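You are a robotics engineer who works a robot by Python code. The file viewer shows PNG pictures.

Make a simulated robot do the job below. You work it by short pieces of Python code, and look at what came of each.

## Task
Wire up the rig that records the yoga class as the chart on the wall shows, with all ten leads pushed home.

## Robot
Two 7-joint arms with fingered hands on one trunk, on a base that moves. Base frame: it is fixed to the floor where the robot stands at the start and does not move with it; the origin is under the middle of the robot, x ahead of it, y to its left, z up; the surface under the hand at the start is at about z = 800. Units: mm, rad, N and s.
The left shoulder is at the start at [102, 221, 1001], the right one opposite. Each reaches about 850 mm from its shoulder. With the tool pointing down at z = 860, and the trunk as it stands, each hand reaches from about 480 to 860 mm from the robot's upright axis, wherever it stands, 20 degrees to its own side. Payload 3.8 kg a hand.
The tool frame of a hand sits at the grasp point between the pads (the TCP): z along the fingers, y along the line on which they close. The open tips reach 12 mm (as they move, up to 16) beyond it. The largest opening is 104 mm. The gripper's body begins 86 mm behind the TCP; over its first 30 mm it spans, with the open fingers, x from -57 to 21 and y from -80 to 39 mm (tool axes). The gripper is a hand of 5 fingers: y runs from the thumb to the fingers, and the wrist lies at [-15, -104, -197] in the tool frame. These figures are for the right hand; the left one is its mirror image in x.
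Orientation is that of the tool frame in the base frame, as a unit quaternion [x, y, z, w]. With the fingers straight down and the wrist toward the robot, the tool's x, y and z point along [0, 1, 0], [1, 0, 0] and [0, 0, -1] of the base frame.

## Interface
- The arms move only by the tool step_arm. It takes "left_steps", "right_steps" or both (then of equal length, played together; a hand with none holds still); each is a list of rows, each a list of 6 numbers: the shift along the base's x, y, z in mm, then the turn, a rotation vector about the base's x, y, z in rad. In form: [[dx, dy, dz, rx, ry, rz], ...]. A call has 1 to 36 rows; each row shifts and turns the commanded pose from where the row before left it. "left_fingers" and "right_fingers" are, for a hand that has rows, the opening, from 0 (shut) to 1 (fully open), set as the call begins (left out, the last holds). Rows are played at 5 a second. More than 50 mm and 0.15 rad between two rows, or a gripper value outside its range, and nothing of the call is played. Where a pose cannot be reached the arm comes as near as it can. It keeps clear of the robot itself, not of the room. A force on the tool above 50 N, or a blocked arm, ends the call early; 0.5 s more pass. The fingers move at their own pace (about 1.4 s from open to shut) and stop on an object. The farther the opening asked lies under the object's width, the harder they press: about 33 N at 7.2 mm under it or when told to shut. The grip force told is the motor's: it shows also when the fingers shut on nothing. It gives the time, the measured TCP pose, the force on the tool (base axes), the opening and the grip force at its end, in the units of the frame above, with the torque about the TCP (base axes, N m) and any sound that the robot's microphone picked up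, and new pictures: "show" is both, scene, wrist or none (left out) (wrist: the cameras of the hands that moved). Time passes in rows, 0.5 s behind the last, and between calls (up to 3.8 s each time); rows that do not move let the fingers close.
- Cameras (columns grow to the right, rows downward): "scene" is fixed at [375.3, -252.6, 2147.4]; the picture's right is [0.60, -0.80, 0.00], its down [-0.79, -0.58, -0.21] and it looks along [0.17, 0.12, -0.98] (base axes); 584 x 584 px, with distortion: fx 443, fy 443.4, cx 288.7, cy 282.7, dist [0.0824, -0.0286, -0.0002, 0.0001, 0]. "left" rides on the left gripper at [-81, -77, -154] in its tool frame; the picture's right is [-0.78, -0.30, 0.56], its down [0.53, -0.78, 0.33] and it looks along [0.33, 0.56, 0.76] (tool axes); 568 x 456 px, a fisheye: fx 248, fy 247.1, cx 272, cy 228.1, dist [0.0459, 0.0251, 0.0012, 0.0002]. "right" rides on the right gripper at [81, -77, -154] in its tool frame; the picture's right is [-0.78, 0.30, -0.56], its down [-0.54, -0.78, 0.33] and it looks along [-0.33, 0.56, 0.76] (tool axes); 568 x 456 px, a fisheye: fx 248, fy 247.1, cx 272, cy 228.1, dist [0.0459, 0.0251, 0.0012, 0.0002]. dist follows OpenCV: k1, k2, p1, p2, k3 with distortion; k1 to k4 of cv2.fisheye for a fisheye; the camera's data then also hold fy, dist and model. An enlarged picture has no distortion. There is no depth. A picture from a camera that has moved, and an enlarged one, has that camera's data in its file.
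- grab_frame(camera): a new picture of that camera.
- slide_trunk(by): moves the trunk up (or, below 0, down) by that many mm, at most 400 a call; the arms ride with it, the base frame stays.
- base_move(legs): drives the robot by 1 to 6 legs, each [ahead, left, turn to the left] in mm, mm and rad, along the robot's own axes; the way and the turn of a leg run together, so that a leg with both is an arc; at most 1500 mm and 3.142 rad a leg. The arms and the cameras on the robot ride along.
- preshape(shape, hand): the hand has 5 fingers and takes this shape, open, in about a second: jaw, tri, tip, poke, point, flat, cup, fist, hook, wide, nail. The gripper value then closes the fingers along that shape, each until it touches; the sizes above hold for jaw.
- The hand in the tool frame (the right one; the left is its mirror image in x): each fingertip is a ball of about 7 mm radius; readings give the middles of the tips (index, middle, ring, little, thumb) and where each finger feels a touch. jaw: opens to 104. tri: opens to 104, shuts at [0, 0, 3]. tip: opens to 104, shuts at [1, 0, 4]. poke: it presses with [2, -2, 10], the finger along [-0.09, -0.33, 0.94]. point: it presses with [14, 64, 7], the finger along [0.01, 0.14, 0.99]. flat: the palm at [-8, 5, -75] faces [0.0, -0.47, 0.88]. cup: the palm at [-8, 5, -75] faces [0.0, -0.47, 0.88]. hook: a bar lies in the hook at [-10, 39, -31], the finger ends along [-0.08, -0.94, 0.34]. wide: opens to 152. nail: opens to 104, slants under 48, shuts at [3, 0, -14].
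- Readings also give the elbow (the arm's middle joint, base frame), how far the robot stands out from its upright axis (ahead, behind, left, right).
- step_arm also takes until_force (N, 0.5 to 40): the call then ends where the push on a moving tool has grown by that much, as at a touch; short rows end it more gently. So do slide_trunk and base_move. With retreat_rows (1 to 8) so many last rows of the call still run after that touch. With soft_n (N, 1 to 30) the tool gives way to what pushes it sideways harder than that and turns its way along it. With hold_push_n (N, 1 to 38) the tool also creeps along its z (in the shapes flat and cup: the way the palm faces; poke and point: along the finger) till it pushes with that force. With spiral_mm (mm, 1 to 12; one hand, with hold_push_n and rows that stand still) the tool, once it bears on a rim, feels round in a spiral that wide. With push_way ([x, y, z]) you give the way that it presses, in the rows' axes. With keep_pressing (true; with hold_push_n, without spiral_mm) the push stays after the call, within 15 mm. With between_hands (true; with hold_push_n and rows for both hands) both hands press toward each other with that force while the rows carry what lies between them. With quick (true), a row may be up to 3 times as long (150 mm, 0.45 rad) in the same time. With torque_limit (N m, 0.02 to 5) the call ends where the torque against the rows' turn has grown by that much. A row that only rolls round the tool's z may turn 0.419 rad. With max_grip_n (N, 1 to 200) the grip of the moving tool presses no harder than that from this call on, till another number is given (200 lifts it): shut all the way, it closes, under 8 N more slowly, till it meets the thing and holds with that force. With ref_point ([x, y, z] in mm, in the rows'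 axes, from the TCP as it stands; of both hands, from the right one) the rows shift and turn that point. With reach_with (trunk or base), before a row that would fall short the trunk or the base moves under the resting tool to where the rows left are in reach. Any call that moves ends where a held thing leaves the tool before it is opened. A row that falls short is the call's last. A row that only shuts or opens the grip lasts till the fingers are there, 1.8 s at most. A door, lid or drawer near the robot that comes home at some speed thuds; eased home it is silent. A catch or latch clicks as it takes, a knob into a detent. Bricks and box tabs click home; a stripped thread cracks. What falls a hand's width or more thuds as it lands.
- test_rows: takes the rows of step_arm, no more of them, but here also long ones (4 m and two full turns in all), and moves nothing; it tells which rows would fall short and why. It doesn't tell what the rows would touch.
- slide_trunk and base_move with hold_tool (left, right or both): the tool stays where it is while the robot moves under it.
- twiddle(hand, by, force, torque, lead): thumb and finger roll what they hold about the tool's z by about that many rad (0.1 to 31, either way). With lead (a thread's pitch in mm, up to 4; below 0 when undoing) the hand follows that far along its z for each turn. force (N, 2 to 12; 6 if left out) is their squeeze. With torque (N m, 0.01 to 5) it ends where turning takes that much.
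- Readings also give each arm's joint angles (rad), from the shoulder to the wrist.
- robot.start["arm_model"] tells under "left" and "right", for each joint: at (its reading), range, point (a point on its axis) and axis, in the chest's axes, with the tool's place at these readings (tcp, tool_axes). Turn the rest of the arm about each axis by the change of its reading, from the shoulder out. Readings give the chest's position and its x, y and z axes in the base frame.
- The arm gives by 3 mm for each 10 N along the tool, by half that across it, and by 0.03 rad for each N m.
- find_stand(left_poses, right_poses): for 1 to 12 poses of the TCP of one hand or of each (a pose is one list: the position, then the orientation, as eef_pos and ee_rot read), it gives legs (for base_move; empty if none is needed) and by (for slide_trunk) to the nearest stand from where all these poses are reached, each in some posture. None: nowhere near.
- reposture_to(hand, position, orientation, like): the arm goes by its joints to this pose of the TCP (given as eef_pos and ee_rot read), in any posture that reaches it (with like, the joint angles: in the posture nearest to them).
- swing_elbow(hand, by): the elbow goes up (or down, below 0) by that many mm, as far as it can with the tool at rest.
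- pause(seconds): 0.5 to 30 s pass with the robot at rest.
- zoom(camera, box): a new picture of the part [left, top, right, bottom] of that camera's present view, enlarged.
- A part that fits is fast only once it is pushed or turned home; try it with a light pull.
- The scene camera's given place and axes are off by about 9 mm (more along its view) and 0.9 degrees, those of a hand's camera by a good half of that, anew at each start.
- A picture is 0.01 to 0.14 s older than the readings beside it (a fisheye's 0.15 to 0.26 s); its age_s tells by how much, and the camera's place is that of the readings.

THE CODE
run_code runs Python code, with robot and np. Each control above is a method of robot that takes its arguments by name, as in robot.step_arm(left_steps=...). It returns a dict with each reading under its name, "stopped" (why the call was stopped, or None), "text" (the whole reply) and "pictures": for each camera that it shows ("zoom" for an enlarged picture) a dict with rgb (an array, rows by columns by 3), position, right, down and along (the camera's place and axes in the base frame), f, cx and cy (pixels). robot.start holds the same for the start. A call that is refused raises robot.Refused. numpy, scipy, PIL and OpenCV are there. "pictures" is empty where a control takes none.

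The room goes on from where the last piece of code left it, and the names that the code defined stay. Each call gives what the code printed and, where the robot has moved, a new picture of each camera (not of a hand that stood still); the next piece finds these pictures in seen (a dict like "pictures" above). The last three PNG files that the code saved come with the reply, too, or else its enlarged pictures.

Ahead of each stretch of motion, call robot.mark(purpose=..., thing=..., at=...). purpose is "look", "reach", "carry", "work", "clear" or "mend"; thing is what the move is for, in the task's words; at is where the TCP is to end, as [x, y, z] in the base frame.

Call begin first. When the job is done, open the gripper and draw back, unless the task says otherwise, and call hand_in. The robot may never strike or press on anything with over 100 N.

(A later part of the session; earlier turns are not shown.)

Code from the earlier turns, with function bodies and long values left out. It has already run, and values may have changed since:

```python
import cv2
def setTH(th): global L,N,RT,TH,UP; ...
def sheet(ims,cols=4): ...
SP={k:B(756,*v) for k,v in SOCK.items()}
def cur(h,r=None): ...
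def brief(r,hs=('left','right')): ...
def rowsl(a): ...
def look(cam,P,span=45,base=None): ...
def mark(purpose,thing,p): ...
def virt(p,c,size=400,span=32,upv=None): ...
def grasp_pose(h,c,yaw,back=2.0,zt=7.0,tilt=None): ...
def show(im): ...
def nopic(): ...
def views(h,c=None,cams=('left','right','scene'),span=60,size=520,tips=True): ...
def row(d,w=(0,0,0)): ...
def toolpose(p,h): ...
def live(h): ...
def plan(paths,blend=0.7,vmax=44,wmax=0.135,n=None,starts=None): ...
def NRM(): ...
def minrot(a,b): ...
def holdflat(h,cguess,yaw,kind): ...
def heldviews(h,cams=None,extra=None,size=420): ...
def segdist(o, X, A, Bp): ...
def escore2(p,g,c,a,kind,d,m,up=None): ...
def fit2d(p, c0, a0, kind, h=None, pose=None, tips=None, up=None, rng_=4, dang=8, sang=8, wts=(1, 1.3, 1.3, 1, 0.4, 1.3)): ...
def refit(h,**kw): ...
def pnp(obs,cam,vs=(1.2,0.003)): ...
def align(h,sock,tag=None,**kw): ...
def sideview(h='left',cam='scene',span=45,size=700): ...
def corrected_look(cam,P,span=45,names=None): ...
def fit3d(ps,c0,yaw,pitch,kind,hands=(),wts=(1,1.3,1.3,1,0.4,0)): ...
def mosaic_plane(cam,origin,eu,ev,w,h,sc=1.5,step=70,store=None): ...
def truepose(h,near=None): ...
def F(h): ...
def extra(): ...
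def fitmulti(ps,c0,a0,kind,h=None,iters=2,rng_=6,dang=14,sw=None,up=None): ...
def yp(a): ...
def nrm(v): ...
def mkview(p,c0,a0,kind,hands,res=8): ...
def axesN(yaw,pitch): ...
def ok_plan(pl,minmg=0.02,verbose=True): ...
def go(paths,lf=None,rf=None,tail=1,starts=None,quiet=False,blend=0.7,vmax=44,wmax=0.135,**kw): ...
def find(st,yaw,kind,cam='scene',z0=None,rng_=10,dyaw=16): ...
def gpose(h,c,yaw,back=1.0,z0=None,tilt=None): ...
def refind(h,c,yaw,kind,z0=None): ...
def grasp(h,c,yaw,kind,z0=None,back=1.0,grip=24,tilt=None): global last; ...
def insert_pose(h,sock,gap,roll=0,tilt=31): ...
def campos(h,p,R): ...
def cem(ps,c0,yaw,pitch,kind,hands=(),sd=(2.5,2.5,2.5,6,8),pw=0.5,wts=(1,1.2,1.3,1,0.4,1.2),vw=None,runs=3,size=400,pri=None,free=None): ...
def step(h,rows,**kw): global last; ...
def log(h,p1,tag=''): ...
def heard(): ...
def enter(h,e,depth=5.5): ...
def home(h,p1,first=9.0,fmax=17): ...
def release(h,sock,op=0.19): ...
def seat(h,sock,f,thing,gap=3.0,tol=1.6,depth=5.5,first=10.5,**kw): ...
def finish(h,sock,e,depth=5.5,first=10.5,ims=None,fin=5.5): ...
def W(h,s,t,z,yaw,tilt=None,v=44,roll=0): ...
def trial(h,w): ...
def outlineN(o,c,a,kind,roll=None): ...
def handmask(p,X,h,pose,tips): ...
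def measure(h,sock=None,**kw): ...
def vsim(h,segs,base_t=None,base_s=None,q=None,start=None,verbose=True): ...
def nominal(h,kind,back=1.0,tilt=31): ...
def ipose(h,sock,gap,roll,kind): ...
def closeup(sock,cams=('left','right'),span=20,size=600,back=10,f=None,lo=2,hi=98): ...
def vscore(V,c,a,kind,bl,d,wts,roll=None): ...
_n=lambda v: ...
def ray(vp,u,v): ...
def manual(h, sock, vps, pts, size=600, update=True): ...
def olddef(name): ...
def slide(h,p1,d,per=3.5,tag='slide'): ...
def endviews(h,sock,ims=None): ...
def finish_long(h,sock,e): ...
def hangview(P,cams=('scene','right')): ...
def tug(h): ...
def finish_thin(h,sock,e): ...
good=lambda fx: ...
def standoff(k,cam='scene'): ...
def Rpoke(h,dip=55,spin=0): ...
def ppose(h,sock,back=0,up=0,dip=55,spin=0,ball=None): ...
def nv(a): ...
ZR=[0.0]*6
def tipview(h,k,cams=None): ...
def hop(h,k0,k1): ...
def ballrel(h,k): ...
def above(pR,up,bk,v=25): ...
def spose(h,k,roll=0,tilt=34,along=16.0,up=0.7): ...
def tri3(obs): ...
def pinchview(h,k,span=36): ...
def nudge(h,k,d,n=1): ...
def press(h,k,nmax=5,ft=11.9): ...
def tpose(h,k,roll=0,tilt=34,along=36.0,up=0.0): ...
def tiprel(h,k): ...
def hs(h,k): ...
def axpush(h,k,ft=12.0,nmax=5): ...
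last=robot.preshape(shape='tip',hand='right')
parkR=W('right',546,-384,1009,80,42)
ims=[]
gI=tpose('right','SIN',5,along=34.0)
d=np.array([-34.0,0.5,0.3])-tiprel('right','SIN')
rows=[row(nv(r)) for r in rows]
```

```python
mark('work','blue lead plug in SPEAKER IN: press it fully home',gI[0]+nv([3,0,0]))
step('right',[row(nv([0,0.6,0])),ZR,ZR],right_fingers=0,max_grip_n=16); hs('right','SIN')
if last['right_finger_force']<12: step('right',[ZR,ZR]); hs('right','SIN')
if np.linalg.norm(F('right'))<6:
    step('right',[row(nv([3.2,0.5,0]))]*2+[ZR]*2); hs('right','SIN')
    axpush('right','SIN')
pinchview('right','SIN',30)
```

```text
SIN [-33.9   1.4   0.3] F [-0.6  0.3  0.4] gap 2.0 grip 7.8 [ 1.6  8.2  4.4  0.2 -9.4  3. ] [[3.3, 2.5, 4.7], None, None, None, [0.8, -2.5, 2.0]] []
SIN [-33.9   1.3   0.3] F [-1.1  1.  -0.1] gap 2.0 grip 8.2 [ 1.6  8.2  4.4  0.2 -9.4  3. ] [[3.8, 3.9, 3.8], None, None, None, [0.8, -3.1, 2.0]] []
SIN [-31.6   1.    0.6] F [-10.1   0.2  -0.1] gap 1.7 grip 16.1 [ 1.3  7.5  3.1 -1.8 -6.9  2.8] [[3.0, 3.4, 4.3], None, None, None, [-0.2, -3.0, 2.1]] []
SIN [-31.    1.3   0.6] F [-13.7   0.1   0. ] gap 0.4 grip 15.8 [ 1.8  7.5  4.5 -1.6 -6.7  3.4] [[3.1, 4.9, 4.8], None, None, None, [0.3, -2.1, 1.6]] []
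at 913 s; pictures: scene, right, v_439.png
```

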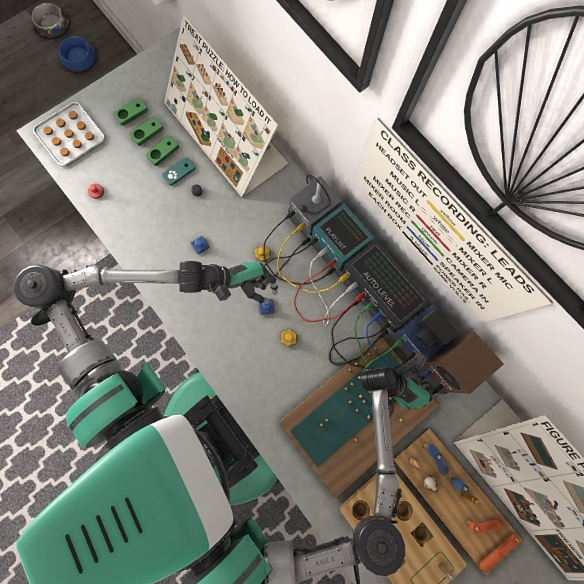

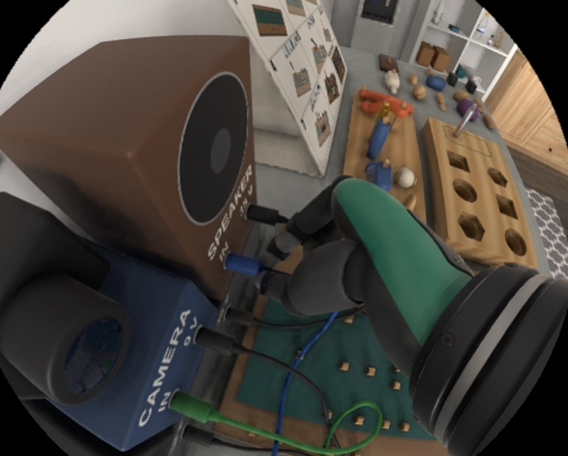

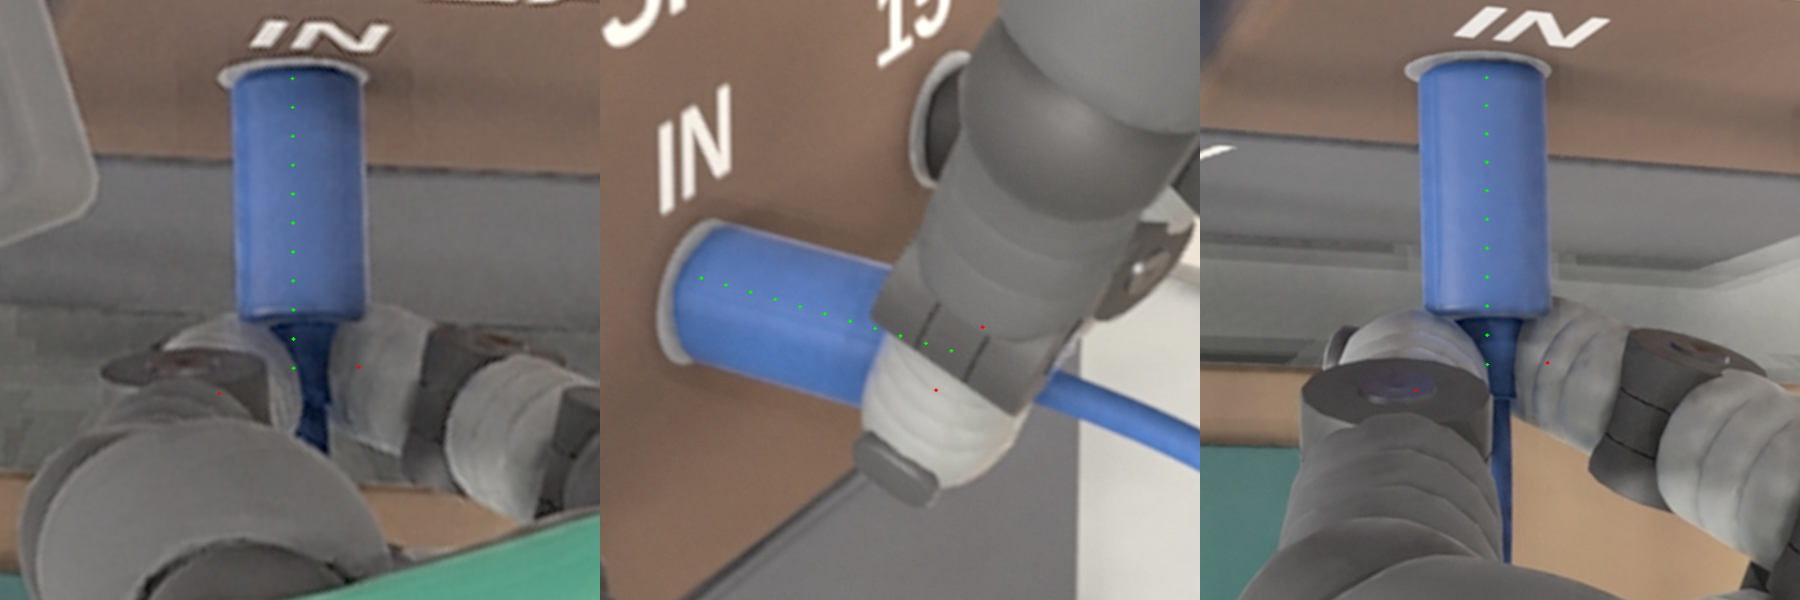

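```python
mark('clear','blue lead plug in SPEAKER IN; hands clear of the rig',parkR[0])
step('right',[row(nv([-3.7,-0.4,0])),row(nv([-3.7,-0.4,0]))]); print(F('right').round(1))
step('right',[ZR,ZR],right_fingers=0.16); hs('right','SIN')
assert last['right_finger_gap']>10
p,R=cur('right')
go({'right':[(p+nv([-3,0,24]),R,10),(p+nv([-30,0,58]),R,28)]},tail=0)
pl=plan({'right':[W('right',620,-385,1005,40,38),parkR]}); assert ok_plan(pl)
rows=rowsl(pl['right']['rows'])+[ZR]
last=robot.step_arm(right_steps=rows,left_steps=[ZR]*len(rows),right_fingers=1,left_fingers=1); brief(last)
```

```text
[-3.1 -0.5 -0.7]
SIN [-32.3   1.4   1.6] F [-0.7  0.4 -1. ] gap 19.6 grip 0.0 [  1.4  15.8   4.3  -0.2 -17.3   3.6] None []
right sim err 0.0 margin,row,joint (0.37, 7, 6) q [ 2.    0.64 -1.89  1.67 -2.12  1.64 -0.32] elbow [ 376. -531. 1177.]
right T [ 702.3 -370.2  962.3] yaw -0.3 pitch 2.9 F [-0.3  0.4 -0.6] gap 19.5 grip 0.0 q [ 1.86  0.66 -1.74  1.66 -2.23  1.71 -0.37]
  t 916.7 stopped: None | right joints allow a turn about the tool's z of: [3.84, -1.222]
right sim err 0.0 margin,row,joint (0.19, 10, 4) q [ 1.4   1.66 -1.18  2.28 -1.6   0.66 -2.05] elbow [ 134. -673. 1134.]
left T [ 544.4   46.2 1011.3] yaw -80.2 pitch 11.0 F [-0.2  0.8  0. ] gap 96.9 grip 0.1 q [ 2.11  1.62 -1.88  2.31 -1.71  0.7  -1.95]
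right T [ 544.5 -382.7 1007.6] yaw 80.0 pitch 11.1 F [-0.4  0.6 -0.5] gap 95.7 grip 0.1 q [ 1.92  1.65 -1.7   2.27 -1.63  0.69 -2.05]
  t 920.1 stopped: None | left joints allow a turn about the tool's z of: [0.349, -5.585] | right joints allow a turn about the tool's z of: [5.585, -0.349]
at 920 s; pictures: scene, right, left
```

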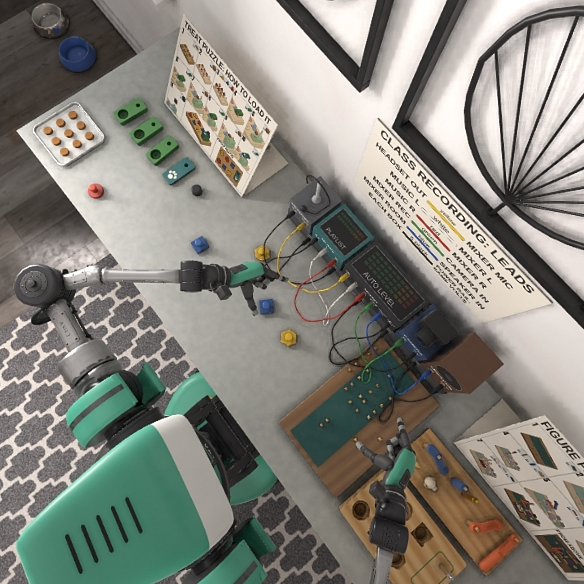

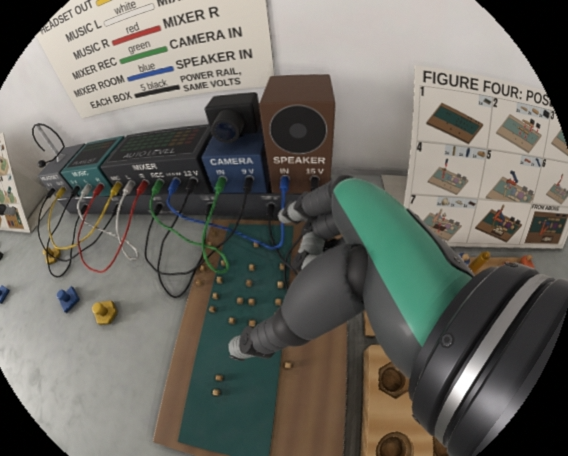

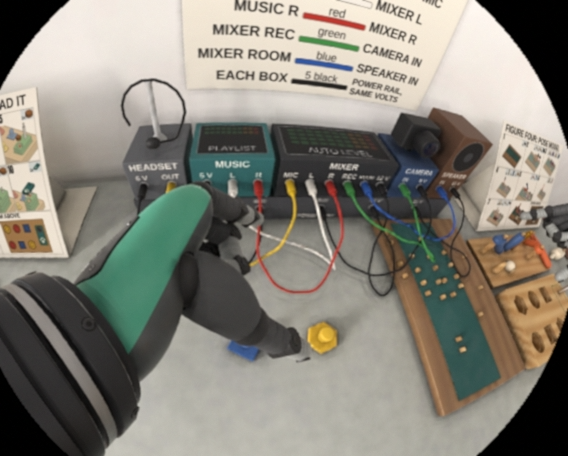

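```python
names=['H6','HOUT','M5','ML','MR','MIC','XL','XR','REC','ROOM','X12','CIN','C9','SIN','S15','P5','P6','P9','P12','P15']
ims=[]
for k in names:
    v,im=standoff(k); im=(255*(im/255.)**0.75).astype('uint8').copy()
    y=int((27+6)*12); cv2.line(im,(0,y),(40,y),(0,255,0),2); cv2.line(im,(im.shape[1]-40,y),(im.shape[1],y),(0,255,0),2)
    cv2.putText(im,k,(5,25),cv2.FONT_HERSHEY_SIMPLEX,0.9,(255,255,0),2)
    ims.append(cv2.resize(im,(176,352),interpolation=cv2.INTER_AREA))
show(sheet(ims,10))
```

```text
at 924 s; pictures: v_440.png
```

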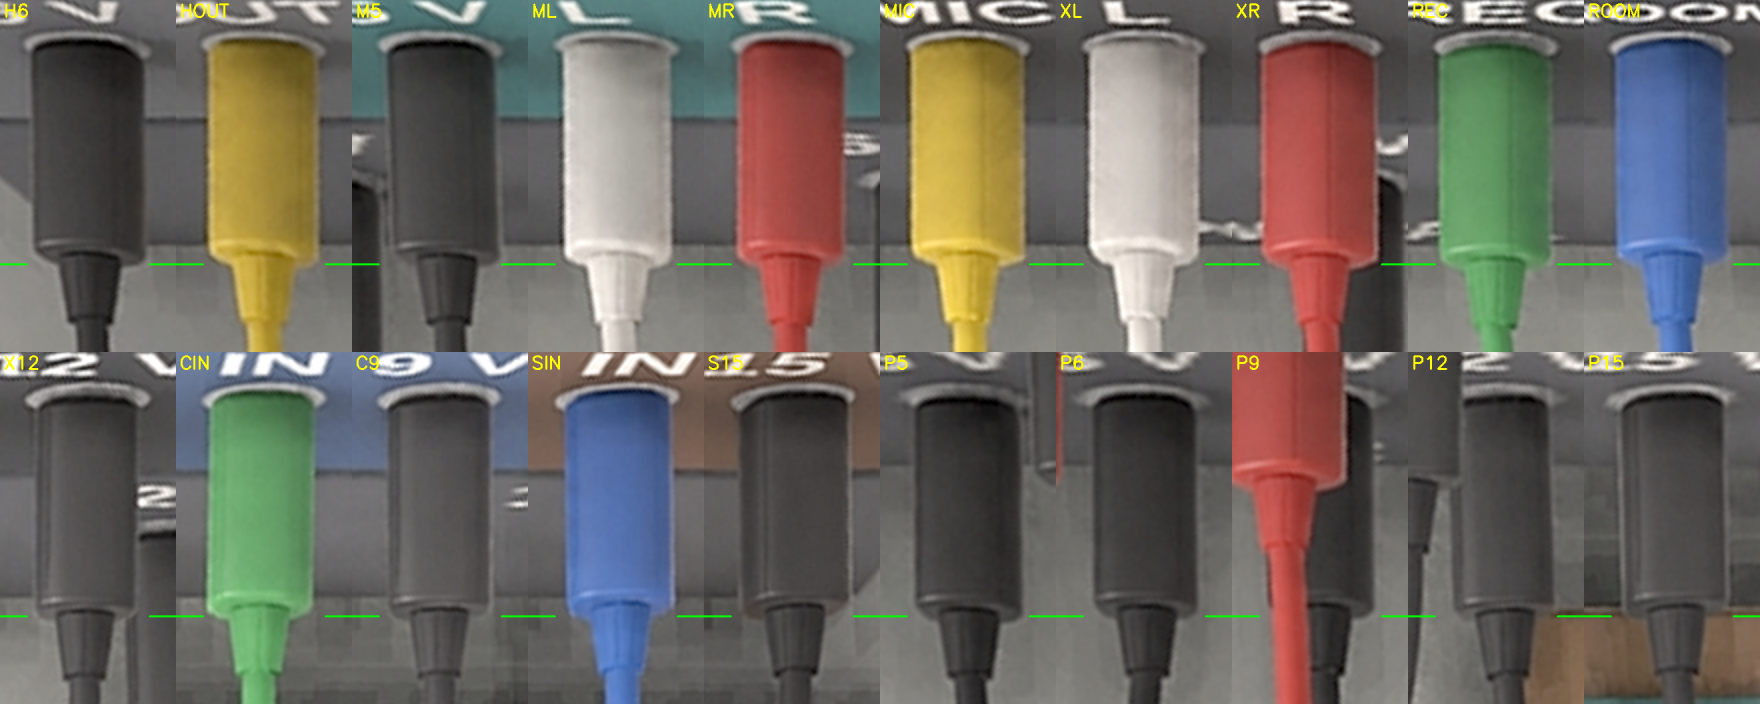

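Request:
hand_in()

```text
Handed in.
```

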